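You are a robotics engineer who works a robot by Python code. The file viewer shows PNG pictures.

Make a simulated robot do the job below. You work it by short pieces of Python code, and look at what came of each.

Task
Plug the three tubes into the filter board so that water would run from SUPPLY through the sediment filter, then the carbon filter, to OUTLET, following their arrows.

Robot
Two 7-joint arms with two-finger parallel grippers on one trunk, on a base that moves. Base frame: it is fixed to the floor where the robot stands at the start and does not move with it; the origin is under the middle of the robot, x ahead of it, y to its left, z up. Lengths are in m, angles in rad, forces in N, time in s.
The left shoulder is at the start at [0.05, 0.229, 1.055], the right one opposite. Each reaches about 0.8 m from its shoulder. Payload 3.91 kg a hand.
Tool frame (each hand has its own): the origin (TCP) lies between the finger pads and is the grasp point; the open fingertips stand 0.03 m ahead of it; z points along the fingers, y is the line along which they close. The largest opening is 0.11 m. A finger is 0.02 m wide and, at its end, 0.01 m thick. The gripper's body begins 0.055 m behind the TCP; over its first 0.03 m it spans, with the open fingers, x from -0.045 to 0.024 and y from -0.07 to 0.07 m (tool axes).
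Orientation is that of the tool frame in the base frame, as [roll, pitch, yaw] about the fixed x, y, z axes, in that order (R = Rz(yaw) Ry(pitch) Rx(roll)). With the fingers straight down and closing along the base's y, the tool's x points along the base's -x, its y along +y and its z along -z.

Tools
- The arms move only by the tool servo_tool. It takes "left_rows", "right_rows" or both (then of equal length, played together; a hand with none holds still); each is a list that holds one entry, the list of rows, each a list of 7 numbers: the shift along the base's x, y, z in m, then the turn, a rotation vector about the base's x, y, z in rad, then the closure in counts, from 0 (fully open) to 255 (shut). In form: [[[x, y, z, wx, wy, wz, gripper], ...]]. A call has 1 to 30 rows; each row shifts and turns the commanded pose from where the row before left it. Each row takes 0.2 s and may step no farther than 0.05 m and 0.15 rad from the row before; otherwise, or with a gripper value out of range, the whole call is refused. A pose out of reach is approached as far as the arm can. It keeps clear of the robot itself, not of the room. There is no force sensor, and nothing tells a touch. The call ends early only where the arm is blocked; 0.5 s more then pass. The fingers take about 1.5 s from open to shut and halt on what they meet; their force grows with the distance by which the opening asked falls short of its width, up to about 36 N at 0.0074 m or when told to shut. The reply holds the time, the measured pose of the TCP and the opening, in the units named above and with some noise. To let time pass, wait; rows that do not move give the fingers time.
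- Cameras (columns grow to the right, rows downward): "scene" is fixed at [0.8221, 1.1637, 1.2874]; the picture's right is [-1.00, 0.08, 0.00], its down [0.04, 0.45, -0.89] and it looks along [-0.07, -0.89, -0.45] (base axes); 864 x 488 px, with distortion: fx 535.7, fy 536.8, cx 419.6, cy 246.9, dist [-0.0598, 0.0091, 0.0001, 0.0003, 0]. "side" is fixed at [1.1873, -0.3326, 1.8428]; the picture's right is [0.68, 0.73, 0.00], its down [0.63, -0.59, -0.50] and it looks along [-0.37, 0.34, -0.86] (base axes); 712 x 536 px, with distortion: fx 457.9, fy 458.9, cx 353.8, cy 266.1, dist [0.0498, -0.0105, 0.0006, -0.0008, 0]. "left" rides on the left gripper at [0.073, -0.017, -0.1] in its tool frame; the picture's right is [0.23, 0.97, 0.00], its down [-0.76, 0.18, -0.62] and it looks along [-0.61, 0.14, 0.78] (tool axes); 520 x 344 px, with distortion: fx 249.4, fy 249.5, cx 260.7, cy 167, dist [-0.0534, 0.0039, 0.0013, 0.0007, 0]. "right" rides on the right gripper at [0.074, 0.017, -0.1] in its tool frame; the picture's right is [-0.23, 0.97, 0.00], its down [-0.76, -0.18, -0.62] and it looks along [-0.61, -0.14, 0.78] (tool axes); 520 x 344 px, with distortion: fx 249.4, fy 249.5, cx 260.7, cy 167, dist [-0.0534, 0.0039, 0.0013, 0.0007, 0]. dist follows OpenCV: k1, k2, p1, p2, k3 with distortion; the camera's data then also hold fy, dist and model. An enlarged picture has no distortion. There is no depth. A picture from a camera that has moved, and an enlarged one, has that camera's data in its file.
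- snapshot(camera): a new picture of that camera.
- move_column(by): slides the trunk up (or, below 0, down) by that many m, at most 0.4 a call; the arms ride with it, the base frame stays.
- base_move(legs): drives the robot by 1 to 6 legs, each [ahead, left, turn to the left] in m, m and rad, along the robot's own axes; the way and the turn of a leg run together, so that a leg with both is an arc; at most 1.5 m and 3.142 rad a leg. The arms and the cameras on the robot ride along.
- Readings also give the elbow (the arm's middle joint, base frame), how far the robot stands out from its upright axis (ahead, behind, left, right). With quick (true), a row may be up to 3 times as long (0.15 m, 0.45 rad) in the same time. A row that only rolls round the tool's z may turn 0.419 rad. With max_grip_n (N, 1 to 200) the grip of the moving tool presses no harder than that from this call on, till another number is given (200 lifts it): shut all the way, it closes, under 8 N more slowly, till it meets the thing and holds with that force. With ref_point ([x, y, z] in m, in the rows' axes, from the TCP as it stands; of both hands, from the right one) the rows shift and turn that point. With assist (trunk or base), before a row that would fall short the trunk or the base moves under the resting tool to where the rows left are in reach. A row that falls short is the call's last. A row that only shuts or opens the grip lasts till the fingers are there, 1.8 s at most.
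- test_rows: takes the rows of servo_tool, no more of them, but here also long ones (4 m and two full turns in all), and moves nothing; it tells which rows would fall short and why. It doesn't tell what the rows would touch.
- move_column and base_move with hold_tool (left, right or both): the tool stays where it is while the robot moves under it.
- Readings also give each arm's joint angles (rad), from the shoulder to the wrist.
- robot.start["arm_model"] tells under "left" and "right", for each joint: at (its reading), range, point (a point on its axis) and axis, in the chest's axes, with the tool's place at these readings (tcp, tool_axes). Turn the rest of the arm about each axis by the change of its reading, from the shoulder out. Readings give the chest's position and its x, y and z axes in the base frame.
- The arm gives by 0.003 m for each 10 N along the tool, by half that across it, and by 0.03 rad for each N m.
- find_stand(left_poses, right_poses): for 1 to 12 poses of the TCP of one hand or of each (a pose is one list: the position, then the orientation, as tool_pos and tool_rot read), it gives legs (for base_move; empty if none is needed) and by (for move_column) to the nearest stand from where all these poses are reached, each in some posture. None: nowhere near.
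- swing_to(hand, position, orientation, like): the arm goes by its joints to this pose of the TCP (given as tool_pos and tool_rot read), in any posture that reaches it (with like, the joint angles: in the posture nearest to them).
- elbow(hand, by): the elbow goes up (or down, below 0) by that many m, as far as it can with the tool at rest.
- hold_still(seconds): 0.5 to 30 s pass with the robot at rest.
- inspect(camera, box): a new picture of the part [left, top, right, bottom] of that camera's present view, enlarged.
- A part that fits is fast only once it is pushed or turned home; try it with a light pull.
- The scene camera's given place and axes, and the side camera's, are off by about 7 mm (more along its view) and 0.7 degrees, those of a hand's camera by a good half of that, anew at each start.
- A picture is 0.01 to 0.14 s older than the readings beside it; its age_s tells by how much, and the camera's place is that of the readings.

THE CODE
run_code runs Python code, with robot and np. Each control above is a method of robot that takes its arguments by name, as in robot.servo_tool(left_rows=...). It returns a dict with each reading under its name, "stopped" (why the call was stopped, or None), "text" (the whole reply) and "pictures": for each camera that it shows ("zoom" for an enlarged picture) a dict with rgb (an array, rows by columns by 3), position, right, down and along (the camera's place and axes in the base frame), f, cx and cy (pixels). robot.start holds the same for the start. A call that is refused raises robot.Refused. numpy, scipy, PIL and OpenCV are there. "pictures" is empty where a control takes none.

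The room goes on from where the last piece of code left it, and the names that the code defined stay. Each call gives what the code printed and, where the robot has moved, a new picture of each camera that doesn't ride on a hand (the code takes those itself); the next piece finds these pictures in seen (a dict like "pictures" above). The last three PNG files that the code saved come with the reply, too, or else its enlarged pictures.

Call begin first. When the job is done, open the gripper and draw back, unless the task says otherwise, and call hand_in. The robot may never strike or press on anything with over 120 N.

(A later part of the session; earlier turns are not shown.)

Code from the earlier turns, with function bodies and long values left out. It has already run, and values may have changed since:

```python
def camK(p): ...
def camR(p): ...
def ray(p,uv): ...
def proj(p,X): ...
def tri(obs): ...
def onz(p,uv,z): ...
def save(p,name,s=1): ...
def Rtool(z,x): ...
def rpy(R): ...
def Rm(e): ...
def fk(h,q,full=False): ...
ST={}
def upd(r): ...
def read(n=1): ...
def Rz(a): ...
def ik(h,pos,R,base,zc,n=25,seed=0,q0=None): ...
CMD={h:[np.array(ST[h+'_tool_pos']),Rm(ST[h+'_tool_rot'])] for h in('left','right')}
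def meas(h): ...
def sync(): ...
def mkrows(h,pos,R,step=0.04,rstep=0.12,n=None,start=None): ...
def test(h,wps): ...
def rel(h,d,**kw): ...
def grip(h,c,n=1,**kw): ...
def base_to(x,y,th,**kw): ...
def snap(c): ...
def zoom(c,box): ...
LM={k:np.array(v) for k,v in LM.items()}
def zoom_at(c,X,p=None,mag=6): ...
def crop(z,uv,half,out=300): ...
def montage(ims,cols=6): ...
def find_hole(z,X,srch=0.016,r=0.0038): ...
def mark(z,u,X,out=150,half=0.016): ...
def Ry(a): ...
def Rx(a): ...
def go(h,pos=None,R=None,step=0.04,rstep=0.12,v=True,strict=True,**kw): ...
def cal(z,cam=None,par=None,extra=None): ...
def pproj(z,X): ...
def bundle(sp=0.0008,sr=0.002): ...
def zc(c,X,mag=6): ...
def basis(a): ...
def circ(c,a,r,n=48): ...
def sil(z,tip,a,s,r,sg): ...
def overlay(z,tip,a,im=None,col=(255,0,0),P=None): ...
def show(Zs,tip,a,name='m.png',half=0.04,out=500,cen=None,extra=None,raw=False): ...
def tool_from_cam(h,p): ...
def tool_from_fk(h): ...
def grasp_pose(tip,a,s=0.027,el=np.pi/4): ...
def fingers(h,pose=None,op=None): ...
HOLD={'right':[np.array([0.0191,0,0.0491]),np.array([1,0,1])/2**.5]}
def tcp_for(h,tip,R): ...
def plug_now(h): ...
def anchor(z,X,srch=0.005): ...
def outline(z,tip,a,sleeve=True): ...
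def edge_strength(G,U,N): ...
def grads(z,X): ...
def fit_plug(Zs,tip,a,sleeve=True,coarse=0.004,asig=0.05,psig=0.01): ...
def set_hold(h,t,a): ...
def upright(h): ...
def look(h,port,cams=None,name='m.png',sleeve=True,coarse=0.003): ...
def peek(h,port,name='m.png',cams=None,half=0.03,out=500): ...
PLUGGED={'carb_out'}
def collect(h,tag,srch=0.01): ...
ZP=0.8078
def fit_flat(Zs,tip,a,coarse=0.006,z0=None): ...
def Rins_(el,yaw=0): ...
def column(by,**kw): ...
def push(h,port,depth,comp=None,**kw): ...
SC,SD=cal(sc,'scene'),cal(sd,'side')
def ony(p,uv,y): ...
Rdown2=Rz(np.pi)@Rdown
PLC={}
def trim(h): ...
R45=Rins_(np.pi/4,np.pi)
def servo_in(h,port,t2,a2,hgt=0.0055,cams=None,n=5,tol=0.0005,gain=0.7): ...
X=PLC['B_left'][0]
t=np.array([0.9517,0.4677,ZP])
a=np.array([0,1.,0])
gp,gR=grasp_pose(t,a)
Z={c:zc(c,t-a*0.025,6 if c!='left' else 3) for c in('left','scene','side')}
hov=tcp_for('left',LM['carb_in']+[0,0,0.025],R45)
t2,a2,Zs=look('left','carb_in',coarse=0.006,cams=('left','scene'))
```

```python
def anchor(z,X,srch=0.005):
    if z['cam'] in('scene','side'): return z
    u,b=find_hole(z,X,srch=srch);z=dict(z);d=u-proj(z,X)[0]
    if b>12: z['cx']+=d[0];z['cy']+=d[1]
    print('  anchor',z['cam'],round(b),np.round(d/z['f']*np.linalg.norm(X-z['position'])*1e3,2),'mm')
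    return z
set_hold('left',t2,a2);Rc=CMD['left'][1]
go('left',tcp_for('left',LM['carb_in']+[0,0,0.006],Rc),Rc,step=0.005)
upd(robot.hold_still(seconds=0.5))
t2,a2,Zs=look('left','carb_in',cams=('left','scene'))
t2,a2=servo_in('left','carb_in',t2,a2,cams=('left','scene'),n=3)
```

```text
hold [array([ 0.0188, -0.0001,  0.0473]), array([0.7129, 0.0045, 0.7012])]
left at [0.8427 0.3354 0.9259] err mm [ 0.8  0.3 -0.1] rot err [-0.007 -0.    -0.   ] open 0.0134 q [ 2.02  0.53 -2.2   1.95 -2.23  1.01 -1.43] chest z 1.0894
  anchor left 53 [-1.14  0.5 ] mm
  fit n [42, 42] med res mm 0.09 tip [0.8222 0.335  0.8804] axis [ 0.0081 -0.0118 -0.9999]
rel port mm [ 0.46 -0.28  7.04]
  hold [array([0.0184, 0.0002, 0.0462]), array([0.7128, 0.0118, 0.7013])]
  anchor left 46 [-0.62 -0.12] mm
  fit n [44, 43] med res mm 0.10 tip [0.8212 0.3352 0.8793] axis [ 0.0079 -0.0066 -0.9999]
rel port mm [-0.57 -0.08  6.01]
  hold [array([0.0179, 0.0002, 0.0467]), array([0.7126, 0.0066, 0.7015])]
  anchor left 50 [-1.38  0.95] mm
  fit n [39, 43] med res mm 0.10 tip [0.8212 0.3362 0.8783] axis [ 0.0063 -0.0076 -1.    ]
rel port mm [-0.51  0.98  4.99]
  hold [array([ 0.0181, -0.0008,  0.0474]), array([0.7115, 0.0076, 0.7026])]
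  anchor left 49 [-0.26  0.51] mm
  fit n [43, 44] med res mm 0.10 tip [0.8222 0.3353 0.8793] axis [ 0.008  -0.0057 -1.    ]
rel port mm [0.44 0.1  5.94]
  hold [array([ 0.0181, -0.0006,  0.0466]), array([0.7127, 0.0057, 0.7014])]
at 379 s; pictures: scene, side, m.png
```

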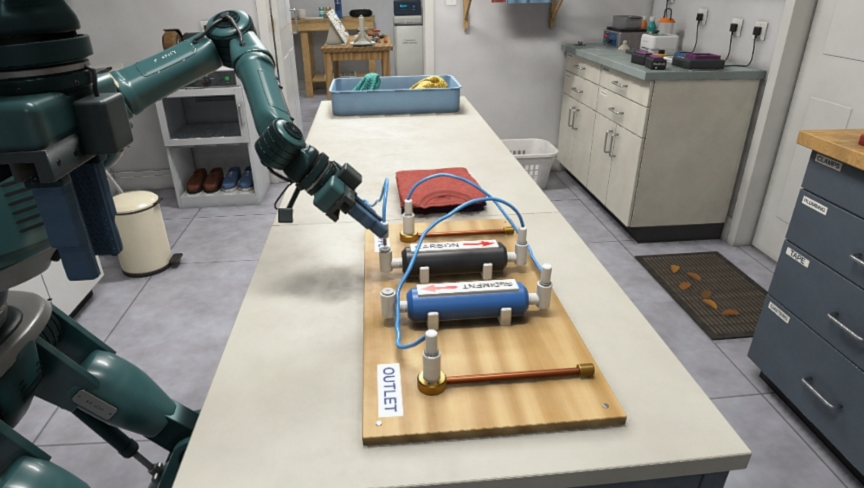

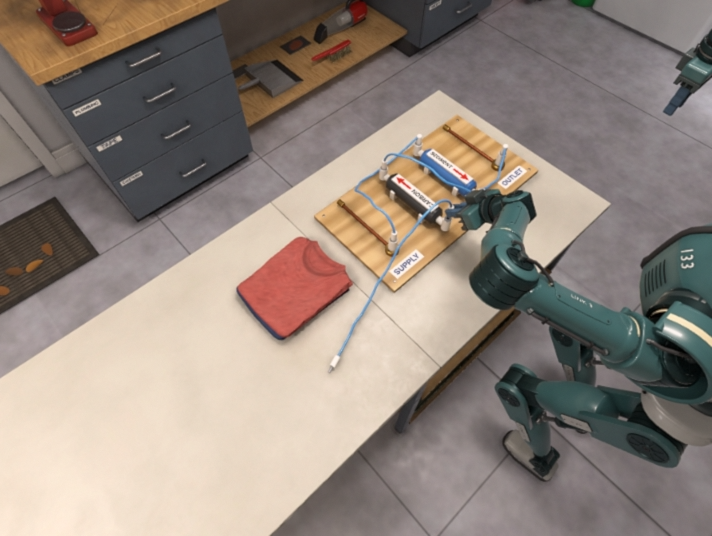

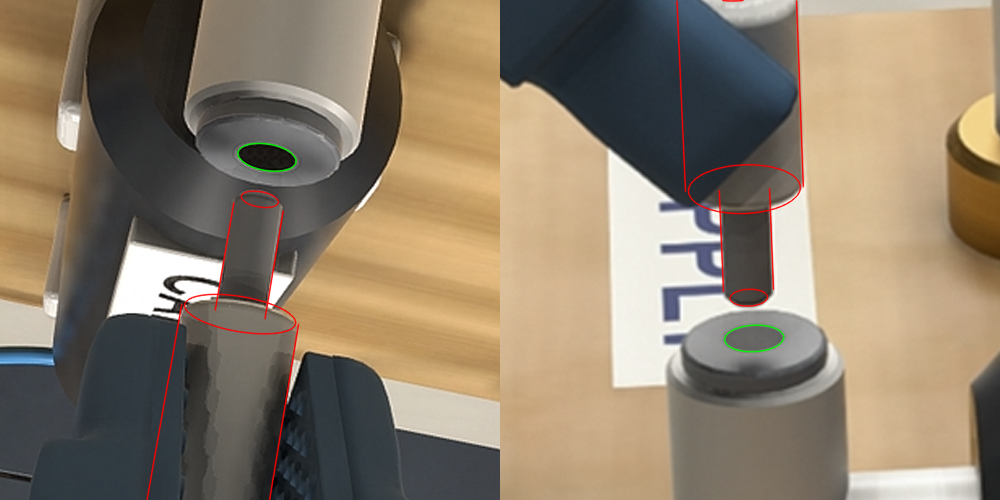

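```python
go('left',tcp_for('left',LM['carb_in']+[0,0,-0.007],Rc),step=0.002)
rows=[peek('left','carb_in',None,cams=('left','scene'),out=350)]
if meas('left')[0][2]-CMD['left'][0][2]<0.003:
    for d,c in((0.020,0.0015),(0.024,0.002)):
        push('left','carb_in',d,c);rows.append(peek('left','carb_in',None,cams=('left','scene'),out=350))
save(np.vstack(rows),'m.png')
```

```text
left at [0.8423 0.3351 0.9157] err mm [0.4 0.5 3.7] rot err [-0.008  0.002  0.002] open 0.0134 q [ 1.99  0.52 -2.21  1.94 -2.27  1.01 -1.4 ] chest z 1.0894
at 385 s; pictures: scene, side, m.png
```

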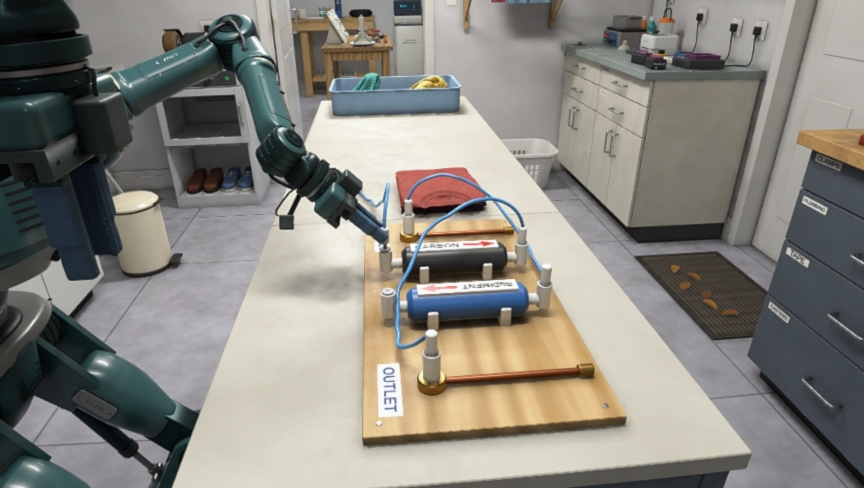

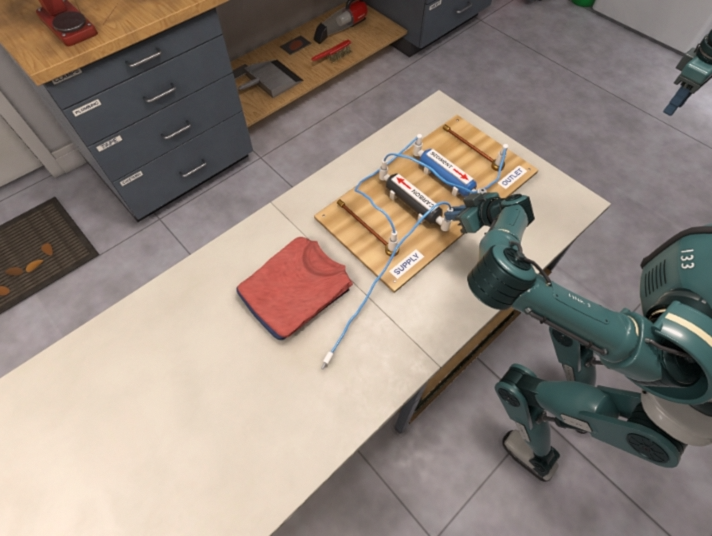

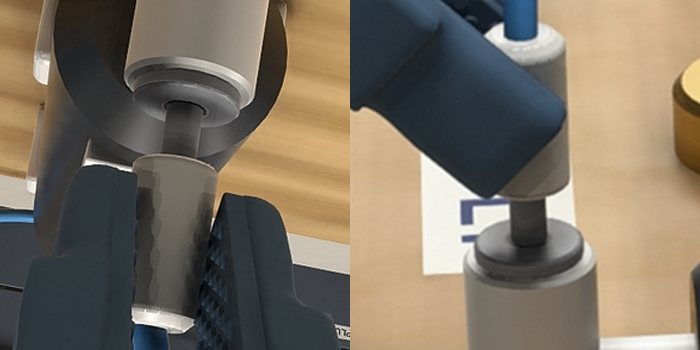

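```python
rows=[]
for d,c in((0.021,0.0015),(0.0245,0.002)):
    push('left','carb_in',d,c);rows.append(peek('left','carb_in',None,cams=('left','scene'),out=400))
save(np.vstack(rows),'m.png')
```

```text
left at [0.8424 0.3348 0.9042] err mm [2.  0.2 6.2] rot err [-0.008  0.002 -0.001] open 0.0134 q [ 1.96  0.52 -2.21  1.93 -2.3   1.01 -1.38] chest z 1.0886
left at [0.843  0.3345 0.9041] err mm [ 3.1 -0.1  9.6] rot err [-0.007  0.003 -0.002] open 0.0134 q [ 1.96  0.52 -2.22  1.93 -2.31  1.   -1.38] chest z 1.0894
at 393 s; pictures: scene, side, m.png
```

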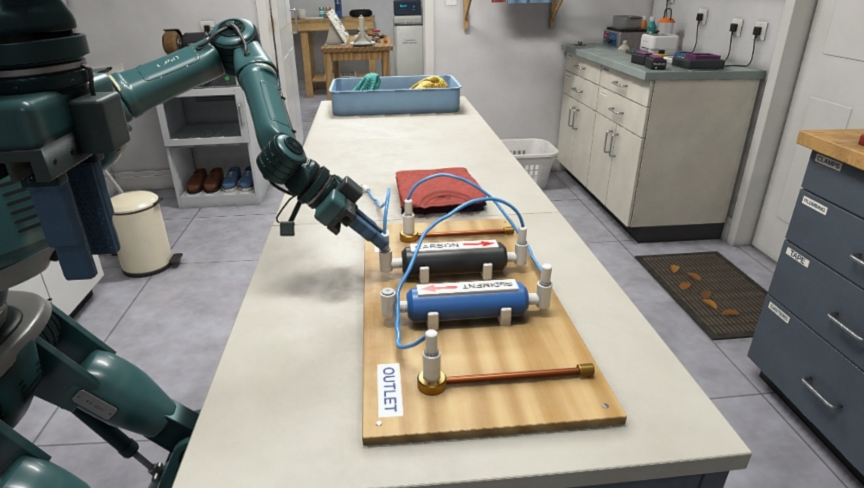

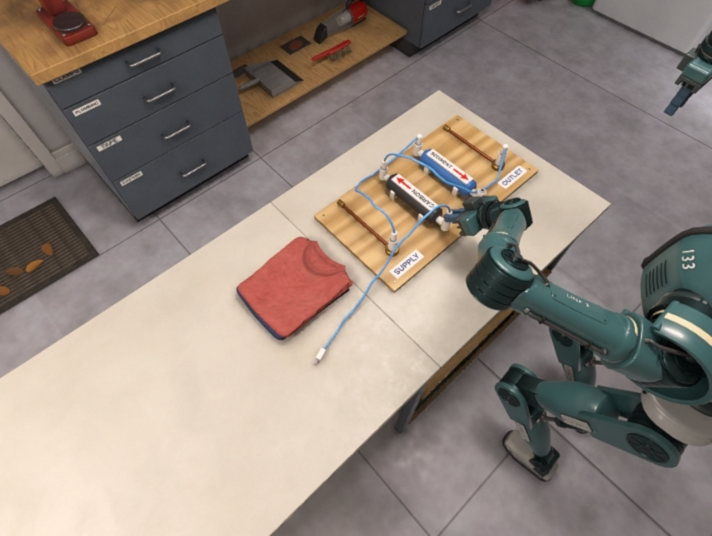

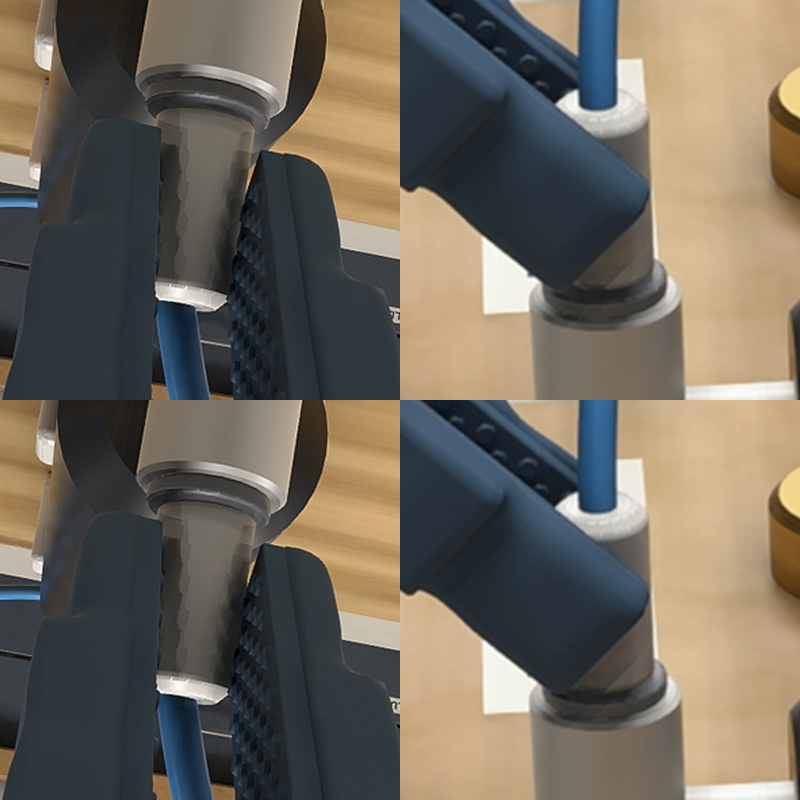

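```python
push('left','carb_in',0.012,-0.0008);a_=peek('left','carb_in',None,cams=('left','scene'),out=400)
held=meas('left')[0][2]<0.9052;print('held',held)
push('left','carb_in',0.0155,0)
save(a_,'m.png')
if held:
    grip('left',175)
    go('left',CMD['left'][0]-0.06*CMD['left'][1][:,2]+[0,0,0.01],None,step=0.02)
    go('left',[1.04,0.14,1.13],Rdown2)
    PLUGGED.add('carb_in')
    save(zoom('side',[220,200,440,400]),'side.png')
```

```text
left at [0.842  0.3339 0.9041] err mm [-0.7 -0.7 -2.9] rot err [-0.006 -0.01   0.   ] open 0.0134 q [ 1.96  0.52 -2.21  1.93 -2.28  1.   -1.4 ] chest z 1.0888
held True
left at [0.842  0.3339 0.9042] err mm [ 0.1 -0.7  0.7] rot err [-0.006 -0.01   0.002] open 0.0134 q [ 1.96  0.52 -2.21  1.93 -2.28  1.   -1.4 ] chest z 1.0896
left opening 0.0344
left at [0.885  0.3352 0.9577] err mm [0.7 0.6 1.7] rot err [-0.006 -0.001  0.001] open 0.0344 q [ 2.12  0.58 -2.17  2.11 -2.17  1.1  -1.4 ] chest z 1.0879
left at [1.0405 0.1382 1.1319] err mm [ 0.5 -1.8  1.9] rot err [-0.004  0.004 -0.008] open 0.0344 q [ 2.65  1.13 -2.07  1.9  -1.01  1.9  -2.4 ] chest z 1.089
at 402 s; pictures: scene, side, m.png, side.png
```

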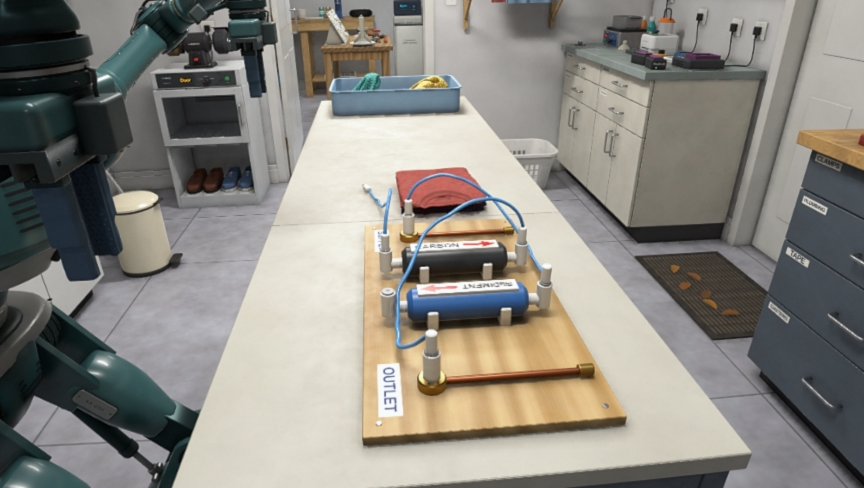

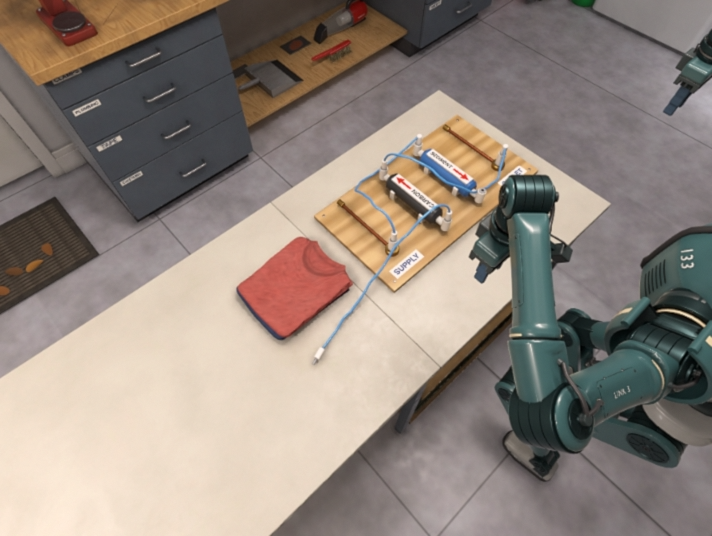

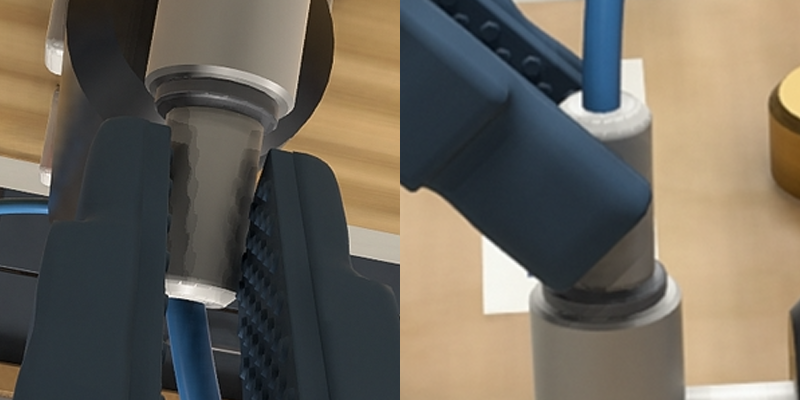

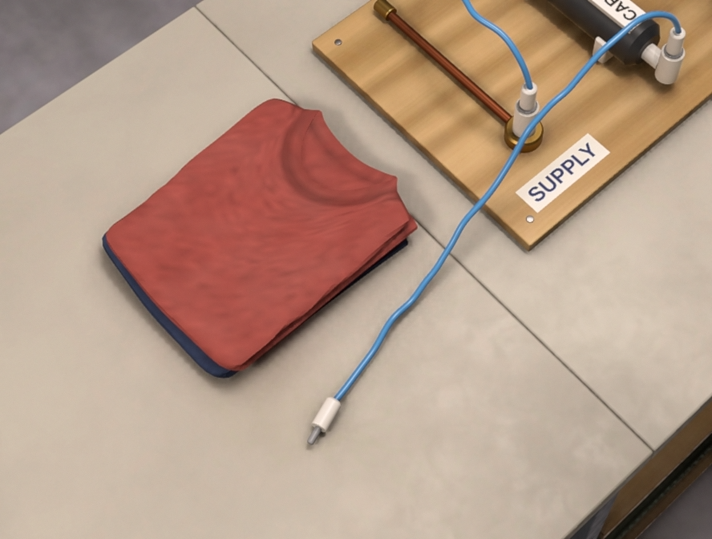

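```python
base_to(1.39,-0.13,np.pi)
base_to(1.368,-0.13,np.pi)
X=onz(SD,(315,364),ZP);X2=onz(SD,(322,349),ZP);a=X-X2;a/=np.linalg.norm(a);print(X,a)
grip('right',178)
EL=np.radians(55);gp,gR=grasp_pose(X,a,el=EL)
test('right',[(gp+[0,0,0.2],gR),(gp,None)])
go('right',gp+[0,0,0.2],gR)
go('right',gp+[0,0,0.05],gR,step=0.025);trim('right')
Z={c:zc(c,X-a*0.025,6 if c!='right' else 3) for c in('right','scene','side')}
t1,a1=fit_flat([Z['right']],X,a,coarse=0.012)
show(Z.values(),t1,a1,half=0.05,extra=fingers('right'))
save(zc('scene',t1+[0,0.08,0.04],6),'scene.png')
```

```text
base [1.3859, -0.119, 3.142] stands out [0.394, 0.295, 0.572, 0.574]
base [1.3716, -0.1309, 3.145] stands out [0.394, 0.295, 0.571, 0.574]
[ 0.871  -0.1646  0.8078] [ 0.4302 -0.9027  0.    ]
right opening 0.0333
every row is in reach
right at [ 0.8523 -0.125   1.0354] err mm [ 0.3 -0.3  3. ] rot err [-0.007 -0.003  0.001] open 0.0333 q [ 2.    0.27 -2.02  1.12 -0.45  1.33 -1.39] chest z 1.0902
right at [ 0.8518 -0.1239  0.8822] err mm [-0.2  0.8 -0.2] rot err [-0.005 -0.001 -0.001] open 0.0333 q [ 1.76  0.27 -2.12  1.17 -0.52  1.08 -1.52] chest z 1.0904
  trim [array([-0.1,  0.9, -0.3]), array([ 0.6,  1.9, -0.8]), array([ 0.5,  1.5, -0. ])] [-0.006 -0.002 -0.001]
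  flat fit (np.float64(2.051818498280149), array([ 0.8686, -0.1666,  0.8078]), array([ 0.3567, -0.9342,  0.    ]))
at 415 s; pictures: scene, side, m.png, scene.png
```

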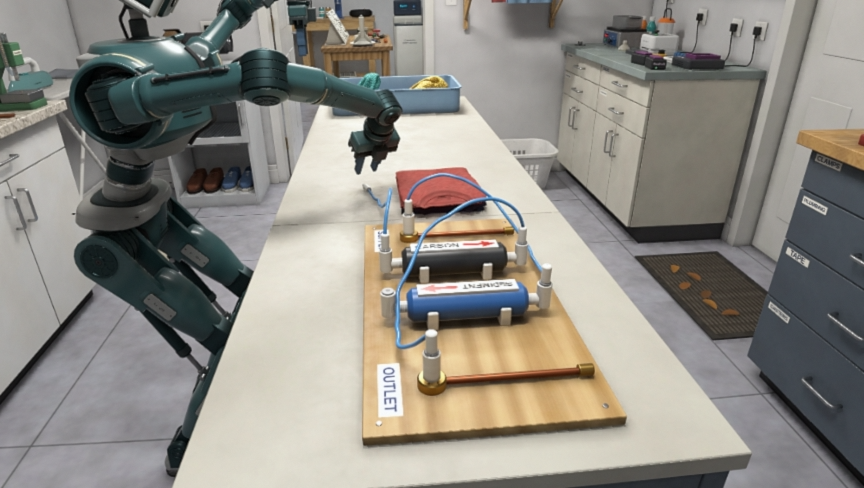

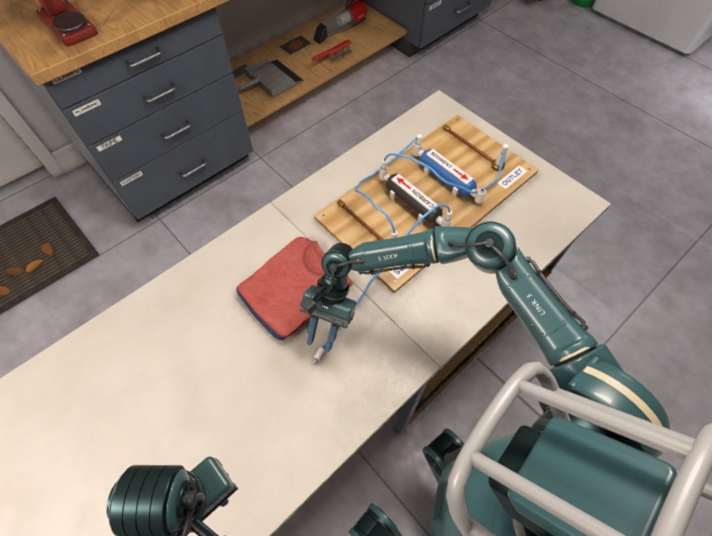

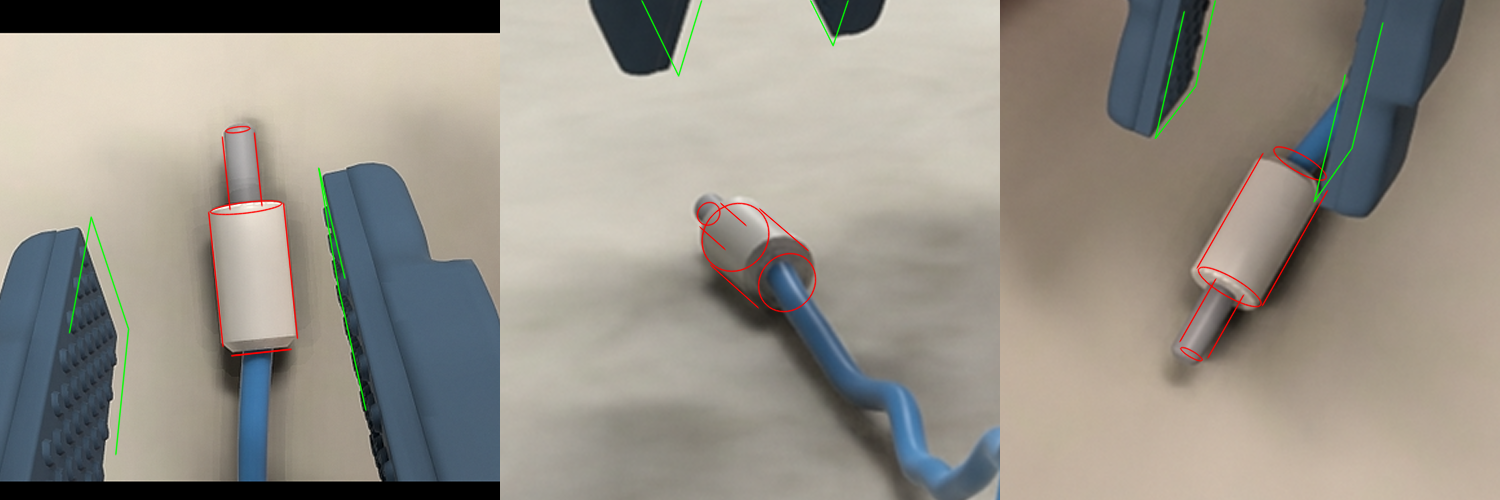

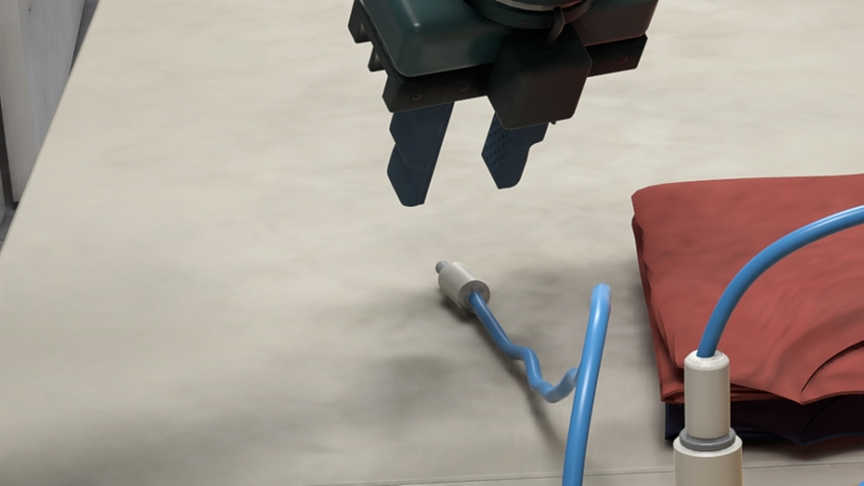

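```python
t=t1+[0,-0.0005,0.0002];a=a1;gp,gR=grasp_pose(t,a,s=0.028,el=EL)
go('right',gp+[0,0,0.018],gR,step=0.01);trim('right')
go('right',gp+[0,0,0.005],gR,step=0.004);trim('right')
go('right',gp+[0,0,-0.001],gR,step=0.003);trim('right')
Z={c:zc(c,t-a*0.025,6 if c!='right' else 3) for c in('right','scene','side')}
show(Z.values(),t,a,half=0.04,extra=fingers('right'),raw=True);print(CMD['right'][0]-gp)
```

```text
right at [ 0.8508 -0.125   0.8513] err mm [-1.7 -0.1  0.7] rot err [0.004 0.001 0.   ] open 0.0333 q [ 1.72  0.27 -2.14  1.19 -0.55  0.98 -1.47] chest z 1.0903
  trim [array([-1.6, -0.3,  0.7]), array([-2.6,  0. , -0.2]), array([-1.9, -0.8,  1.1])] [0.002 0.    0.001]
right at [ 0.8531 -0.1269  0.8385] err mm [ 0.6 -2.   0.9] rot err [ 0.001 -0.001  0.003] open 0.0333 q [ 1.69  0.27 -2.14  1.18 -0.55  0.96 -1.48] chest z 1.0903
  trim [array([ 0.6, -2. ,  1.2]), array([-0.1,  0.6, -0.1]), array([ 0.2, -1.1,  1.1])] [0.002 0.001 0.002]
right at [ 0.853  -0.1243  0.8323] err mm [0.5 0.6 0.7] rot err [0.003 0.002 0.002] open 0.0333 q [ 1.68  0.27 -2.14  1.18 -0.56  0.96 -1.49] chest z 1.0903
  trim [array([0.5, 0.5, 0.6]), array([0.8, 1.4, 0.4]), array([1. , 0.2, 0.5])] [0.004 0.001 0.003]
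[ 0.0007  0.0009 -0.0005]
at 419 s; pictures: scene, side, m.png
```

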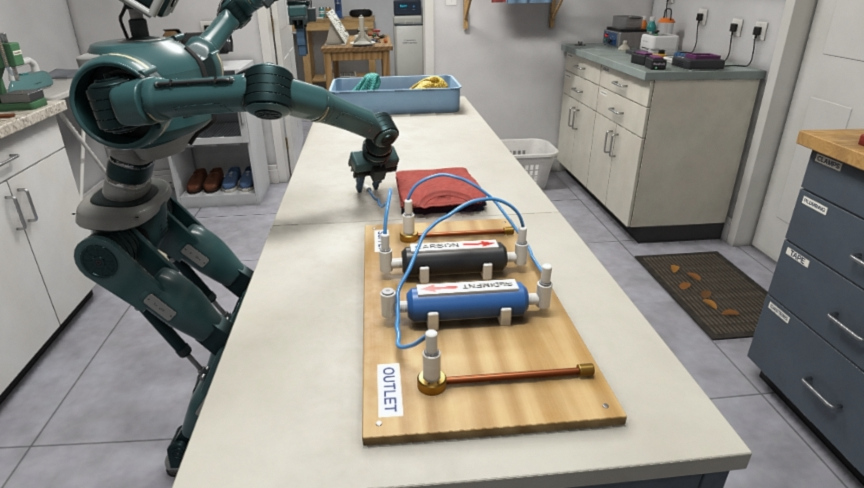

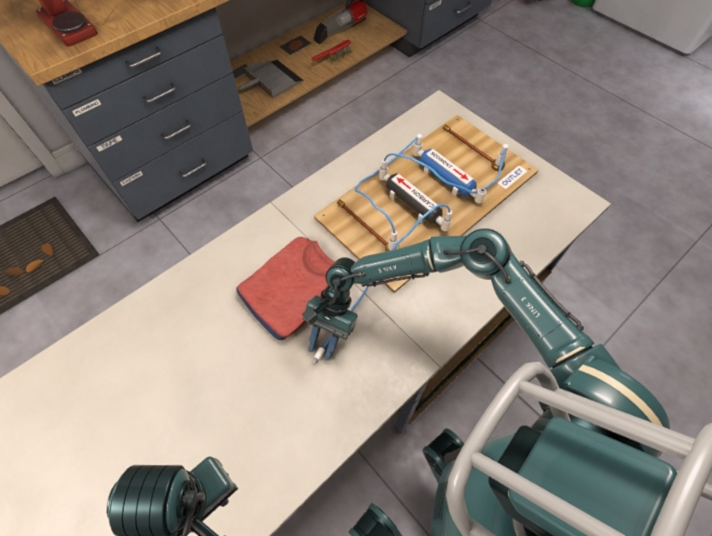

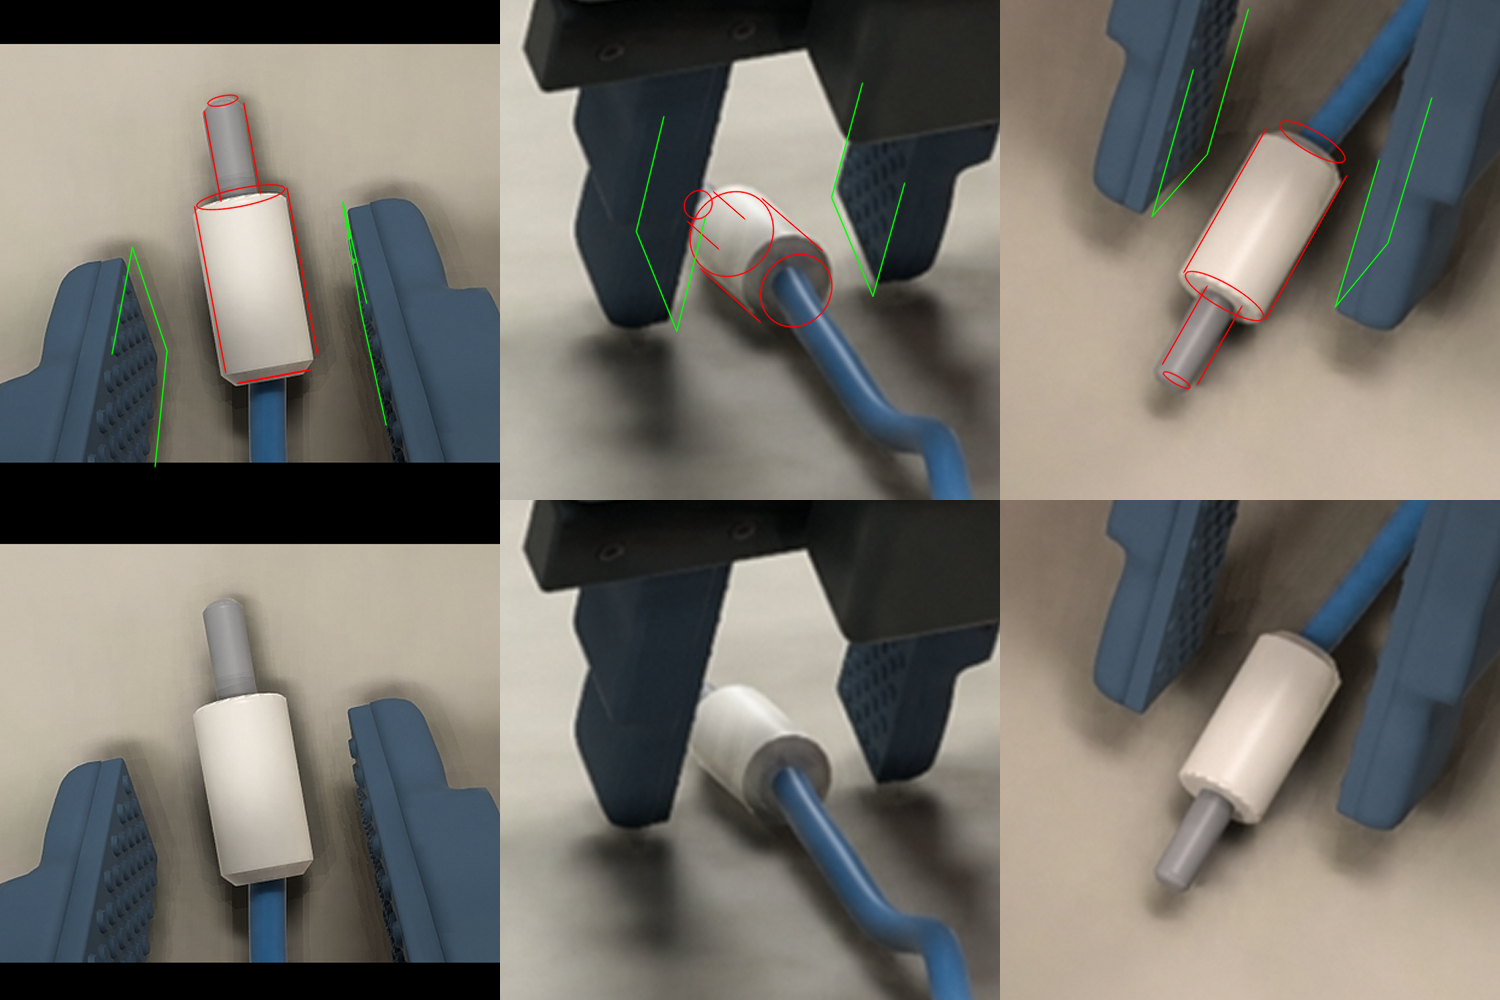

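```python
rel('right',[-0.0005,-0.0005,-0.0005]);grip('right',255)
HOLD['right']=[np.array([0.028*np.sin(EL),0,0.03+0.028*np.cos(EL)]),np.array([np.sin(EL),0,np.cos(EL)])]
rel('right',[0,0.01,0.05],step=0.015)
R55b=Rins_(EL,np.pi)
test('right',[([0.87,-0.02,1.0],None),([0.86,0.10,1.10],R55b)])
go('right',[0.87,-0.02,1.0],None,step=0.025)
go('right',[0.86,0.10,1.10],R55b,rstep=0.1)
column(0.10)
base_to(1.40,-0.13,np.pi)
base_to(1.40,0.25,np.pi)
print(CMD['right'][0],ST['right_opening'])
```

```text
right at [ 0.8529 -0.126   0.8316] err mm [ 0.2 -1.5  0. ] rot err [-0.     0.001 -0.001] open 0.0333 q [ 1.68  0.26 -2.14  1.17 -0.56  0.96 -1.49] chest z 1.0903
right opening 0.0135
right at [ 0.8515 -0.1166  0.8829] err mm [-1.2 -2.1  1.3] rot err [-0.     0.001 -0.003] open 0.0135 q [ 1.78  0.3  -2.13  1.23 -0.53  1.02 -1.45] chest z 1.0907
every row is in reach
right at [ 0.8712 -0.0215  0.9991] err mm [ 1.2 -1.5 -0.9] rot err [-0.     0.001 -0.001] open 0.0135 q [ 2.05  0.57 -2.14  1.4  -0.5   1.24 -1.43] chest z 1.0892
right at [0.8607 0.0984 1.1014] err mm [ 0.7 -1.6  1.4] rot err [-0.001  0.001 -0.002] open 0.0135 q [ 2.45  0.98 -2.15  2.14 -2.    1.07 -1.84] chest z 1.0873
chest [1.3689, -0.1339, 1.186] [1.0242, -0.4569, 1.232] [0.8622, 0.099, 1.1996]
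base [1.3953, -0.1341, 3.138] stands out [0.538, 0.295, 0.57, 0.547]
base [1.3995, 0.2557, 3.139] stands out [0.539, 0.295, 0.569, 0.547]
[0.8942 0.4942 1.1994] 0.0135
at 436 s; pictures: scene, side
```

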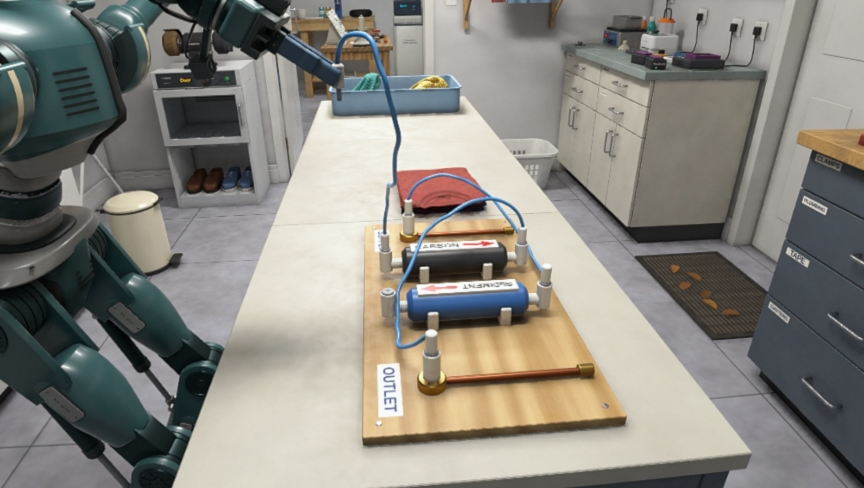

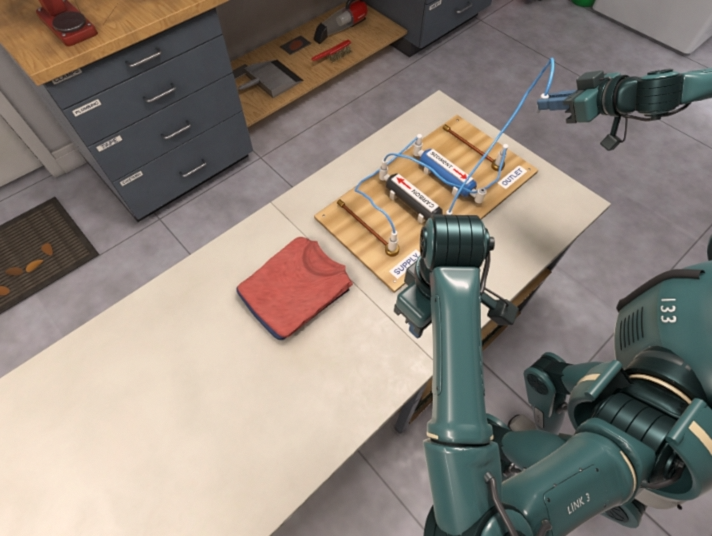

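```python
t,a=plug_now('right')
save(zc('scene',t+[0,0,0.04],4),'scene.png')
ims=[]
for k in('outlet','sed_in'):
    ims.append(peek('right',k,None,cams=('scene','side'),half=0.05,out=450))
save(np.vstack(ims),'m.png')
save(zc('side',t+[0,0,0.04],5),'side.png')
```

```text
at 442 s; pictures: scene.png, m.png, side.png
```

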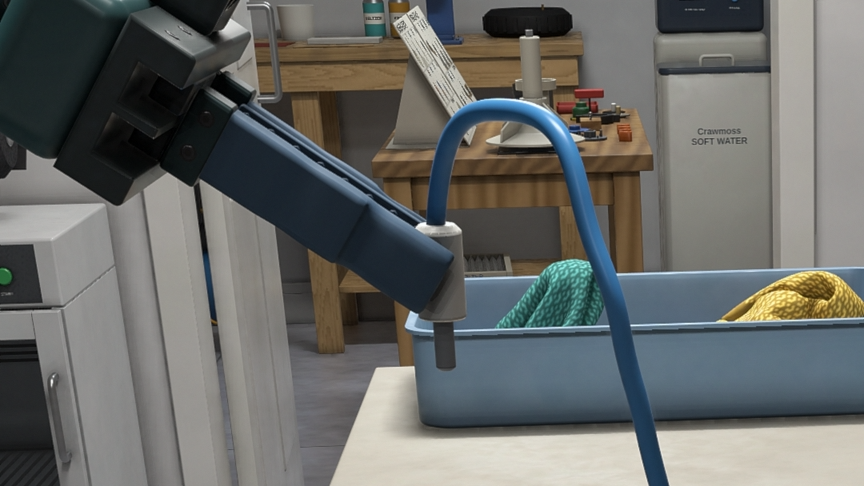

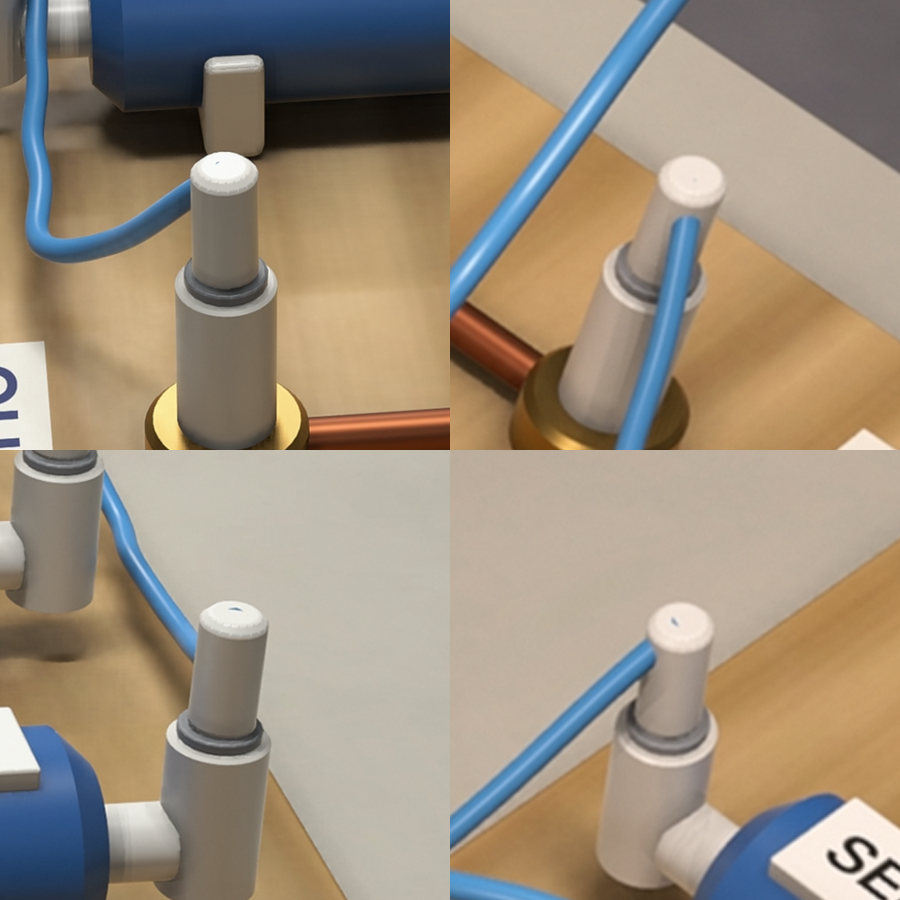

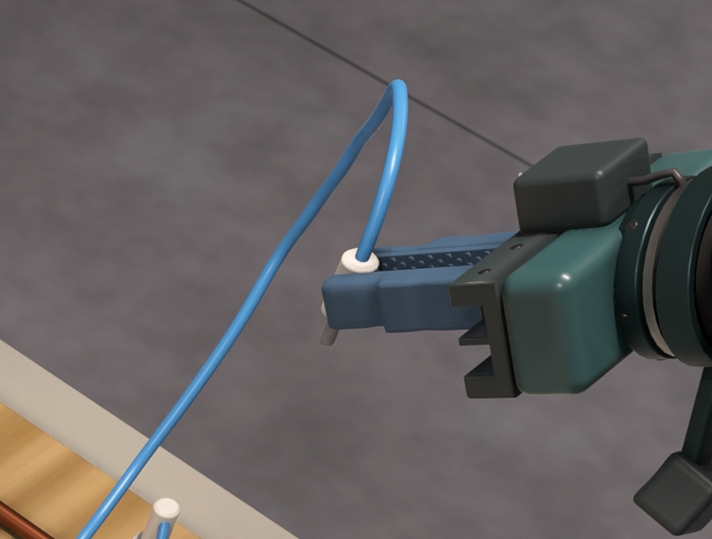

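```python
column(-0.10)
base_to(1.385,0.25,np.pi)
hov=tcp_for('right',LM['sed_out']+[0,0,0.025],R55b)
test('right',[(hov+[0,0,0.1],R55b),(hov,None),(hov-[0.003,0,0.055],None)])
go('right',hov+[0.01,0,0.08],R55b,step=0.015)
save(zoom('scene',[290,100,640,400]),'scene.png');save(zoom('side',[340,80,580,290]),'side.png')
```

```text
chest [1.402, 0.258, 1.0846] [1.0557, -0.0627, 1.1329] [0.8941, 0.4918, 1.1017]
base [1.3903, 0.2544, 3.138] stands out [0.539, 0.295, 0.57, 0.546]
every row is in reach
right at [0.8558 0.475  1.0218] err mm [-0.5 -0.7 -1.7] rot err [-0.004 -0.001 -0.003] open 0.0135 q [ 2.22  0.92 -2.17  2.14 -2.27  1.02 -1.66] chest z 1.086
at 450 s; pictures: scene, side, scene.png, side.png
```

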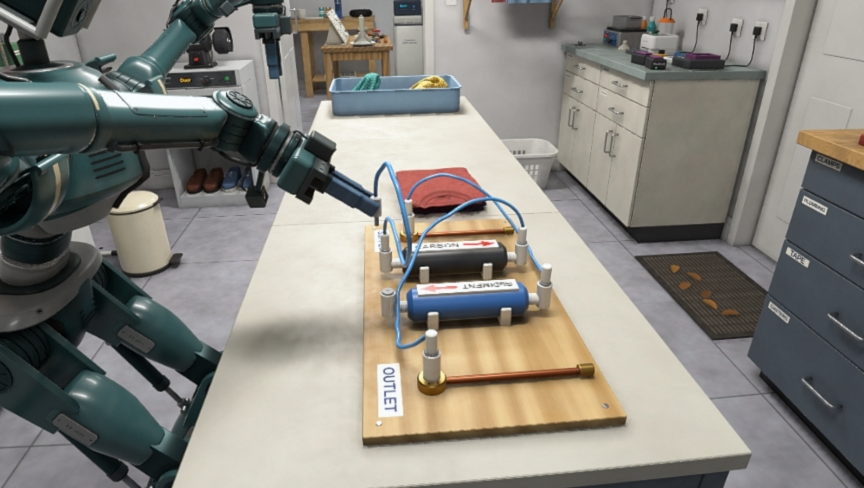

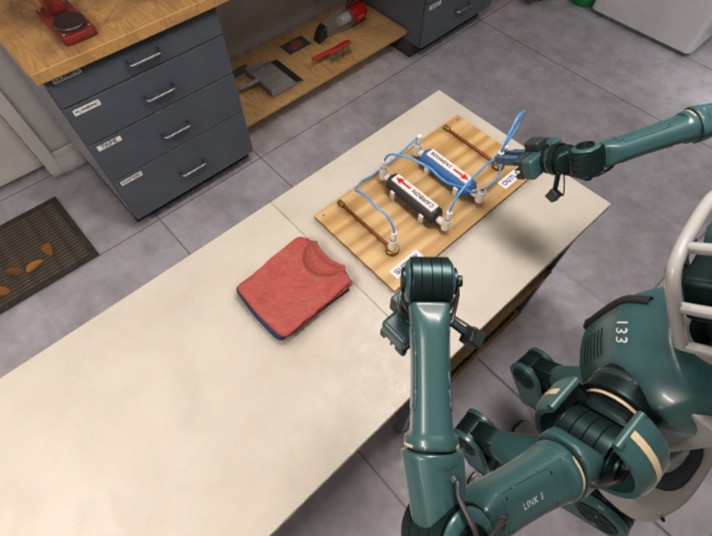

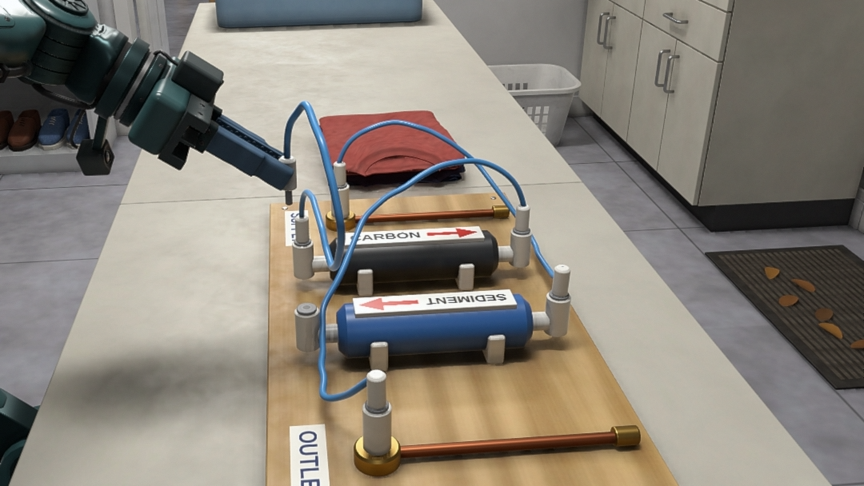

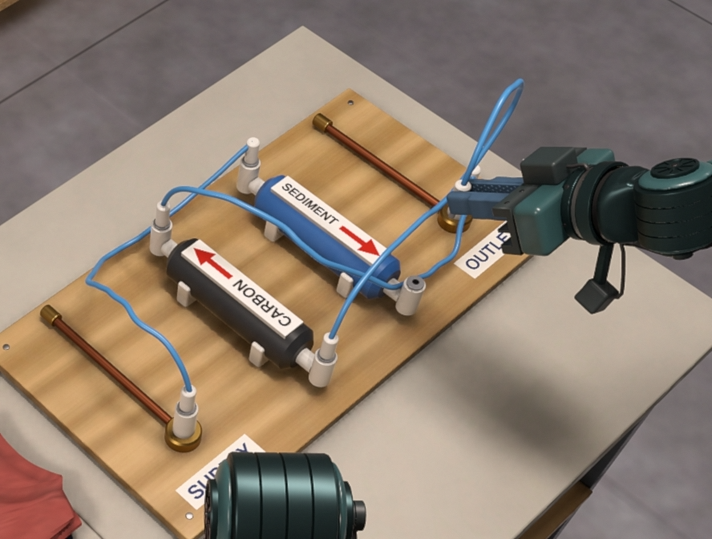

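```python
go('right',hov,R55b,step=0.01)
upd(robot.hold_still(seconds=0.5))
t2,a2,Zs=look('right','sed_out',coarse=0.006)
save(zoom('scene',[290,150,640,400]),'scene.png')
```

```text
right at [0.8467 0.4769 0.9442] err mm [0.4 1.2 0.7] rot err [-0.004 -0.001 -0.002] open 0.0135 q [ 1.98  0.91 -2.18  2.1  -2.55  0.99 -1.51] chest z 1.0862
  anchor right 92 [-0.09 -2.52] mm
  fit n [42, 44, 29] med res mm 0.11 tip [0.8228 0.4777 0.9003] axis [ 0.02   -0.0227 -0.9995]
rel port mm [ 1.15  1.99 27.08]
at 455 s; pictures: scene, side, m.png, scene.png
```

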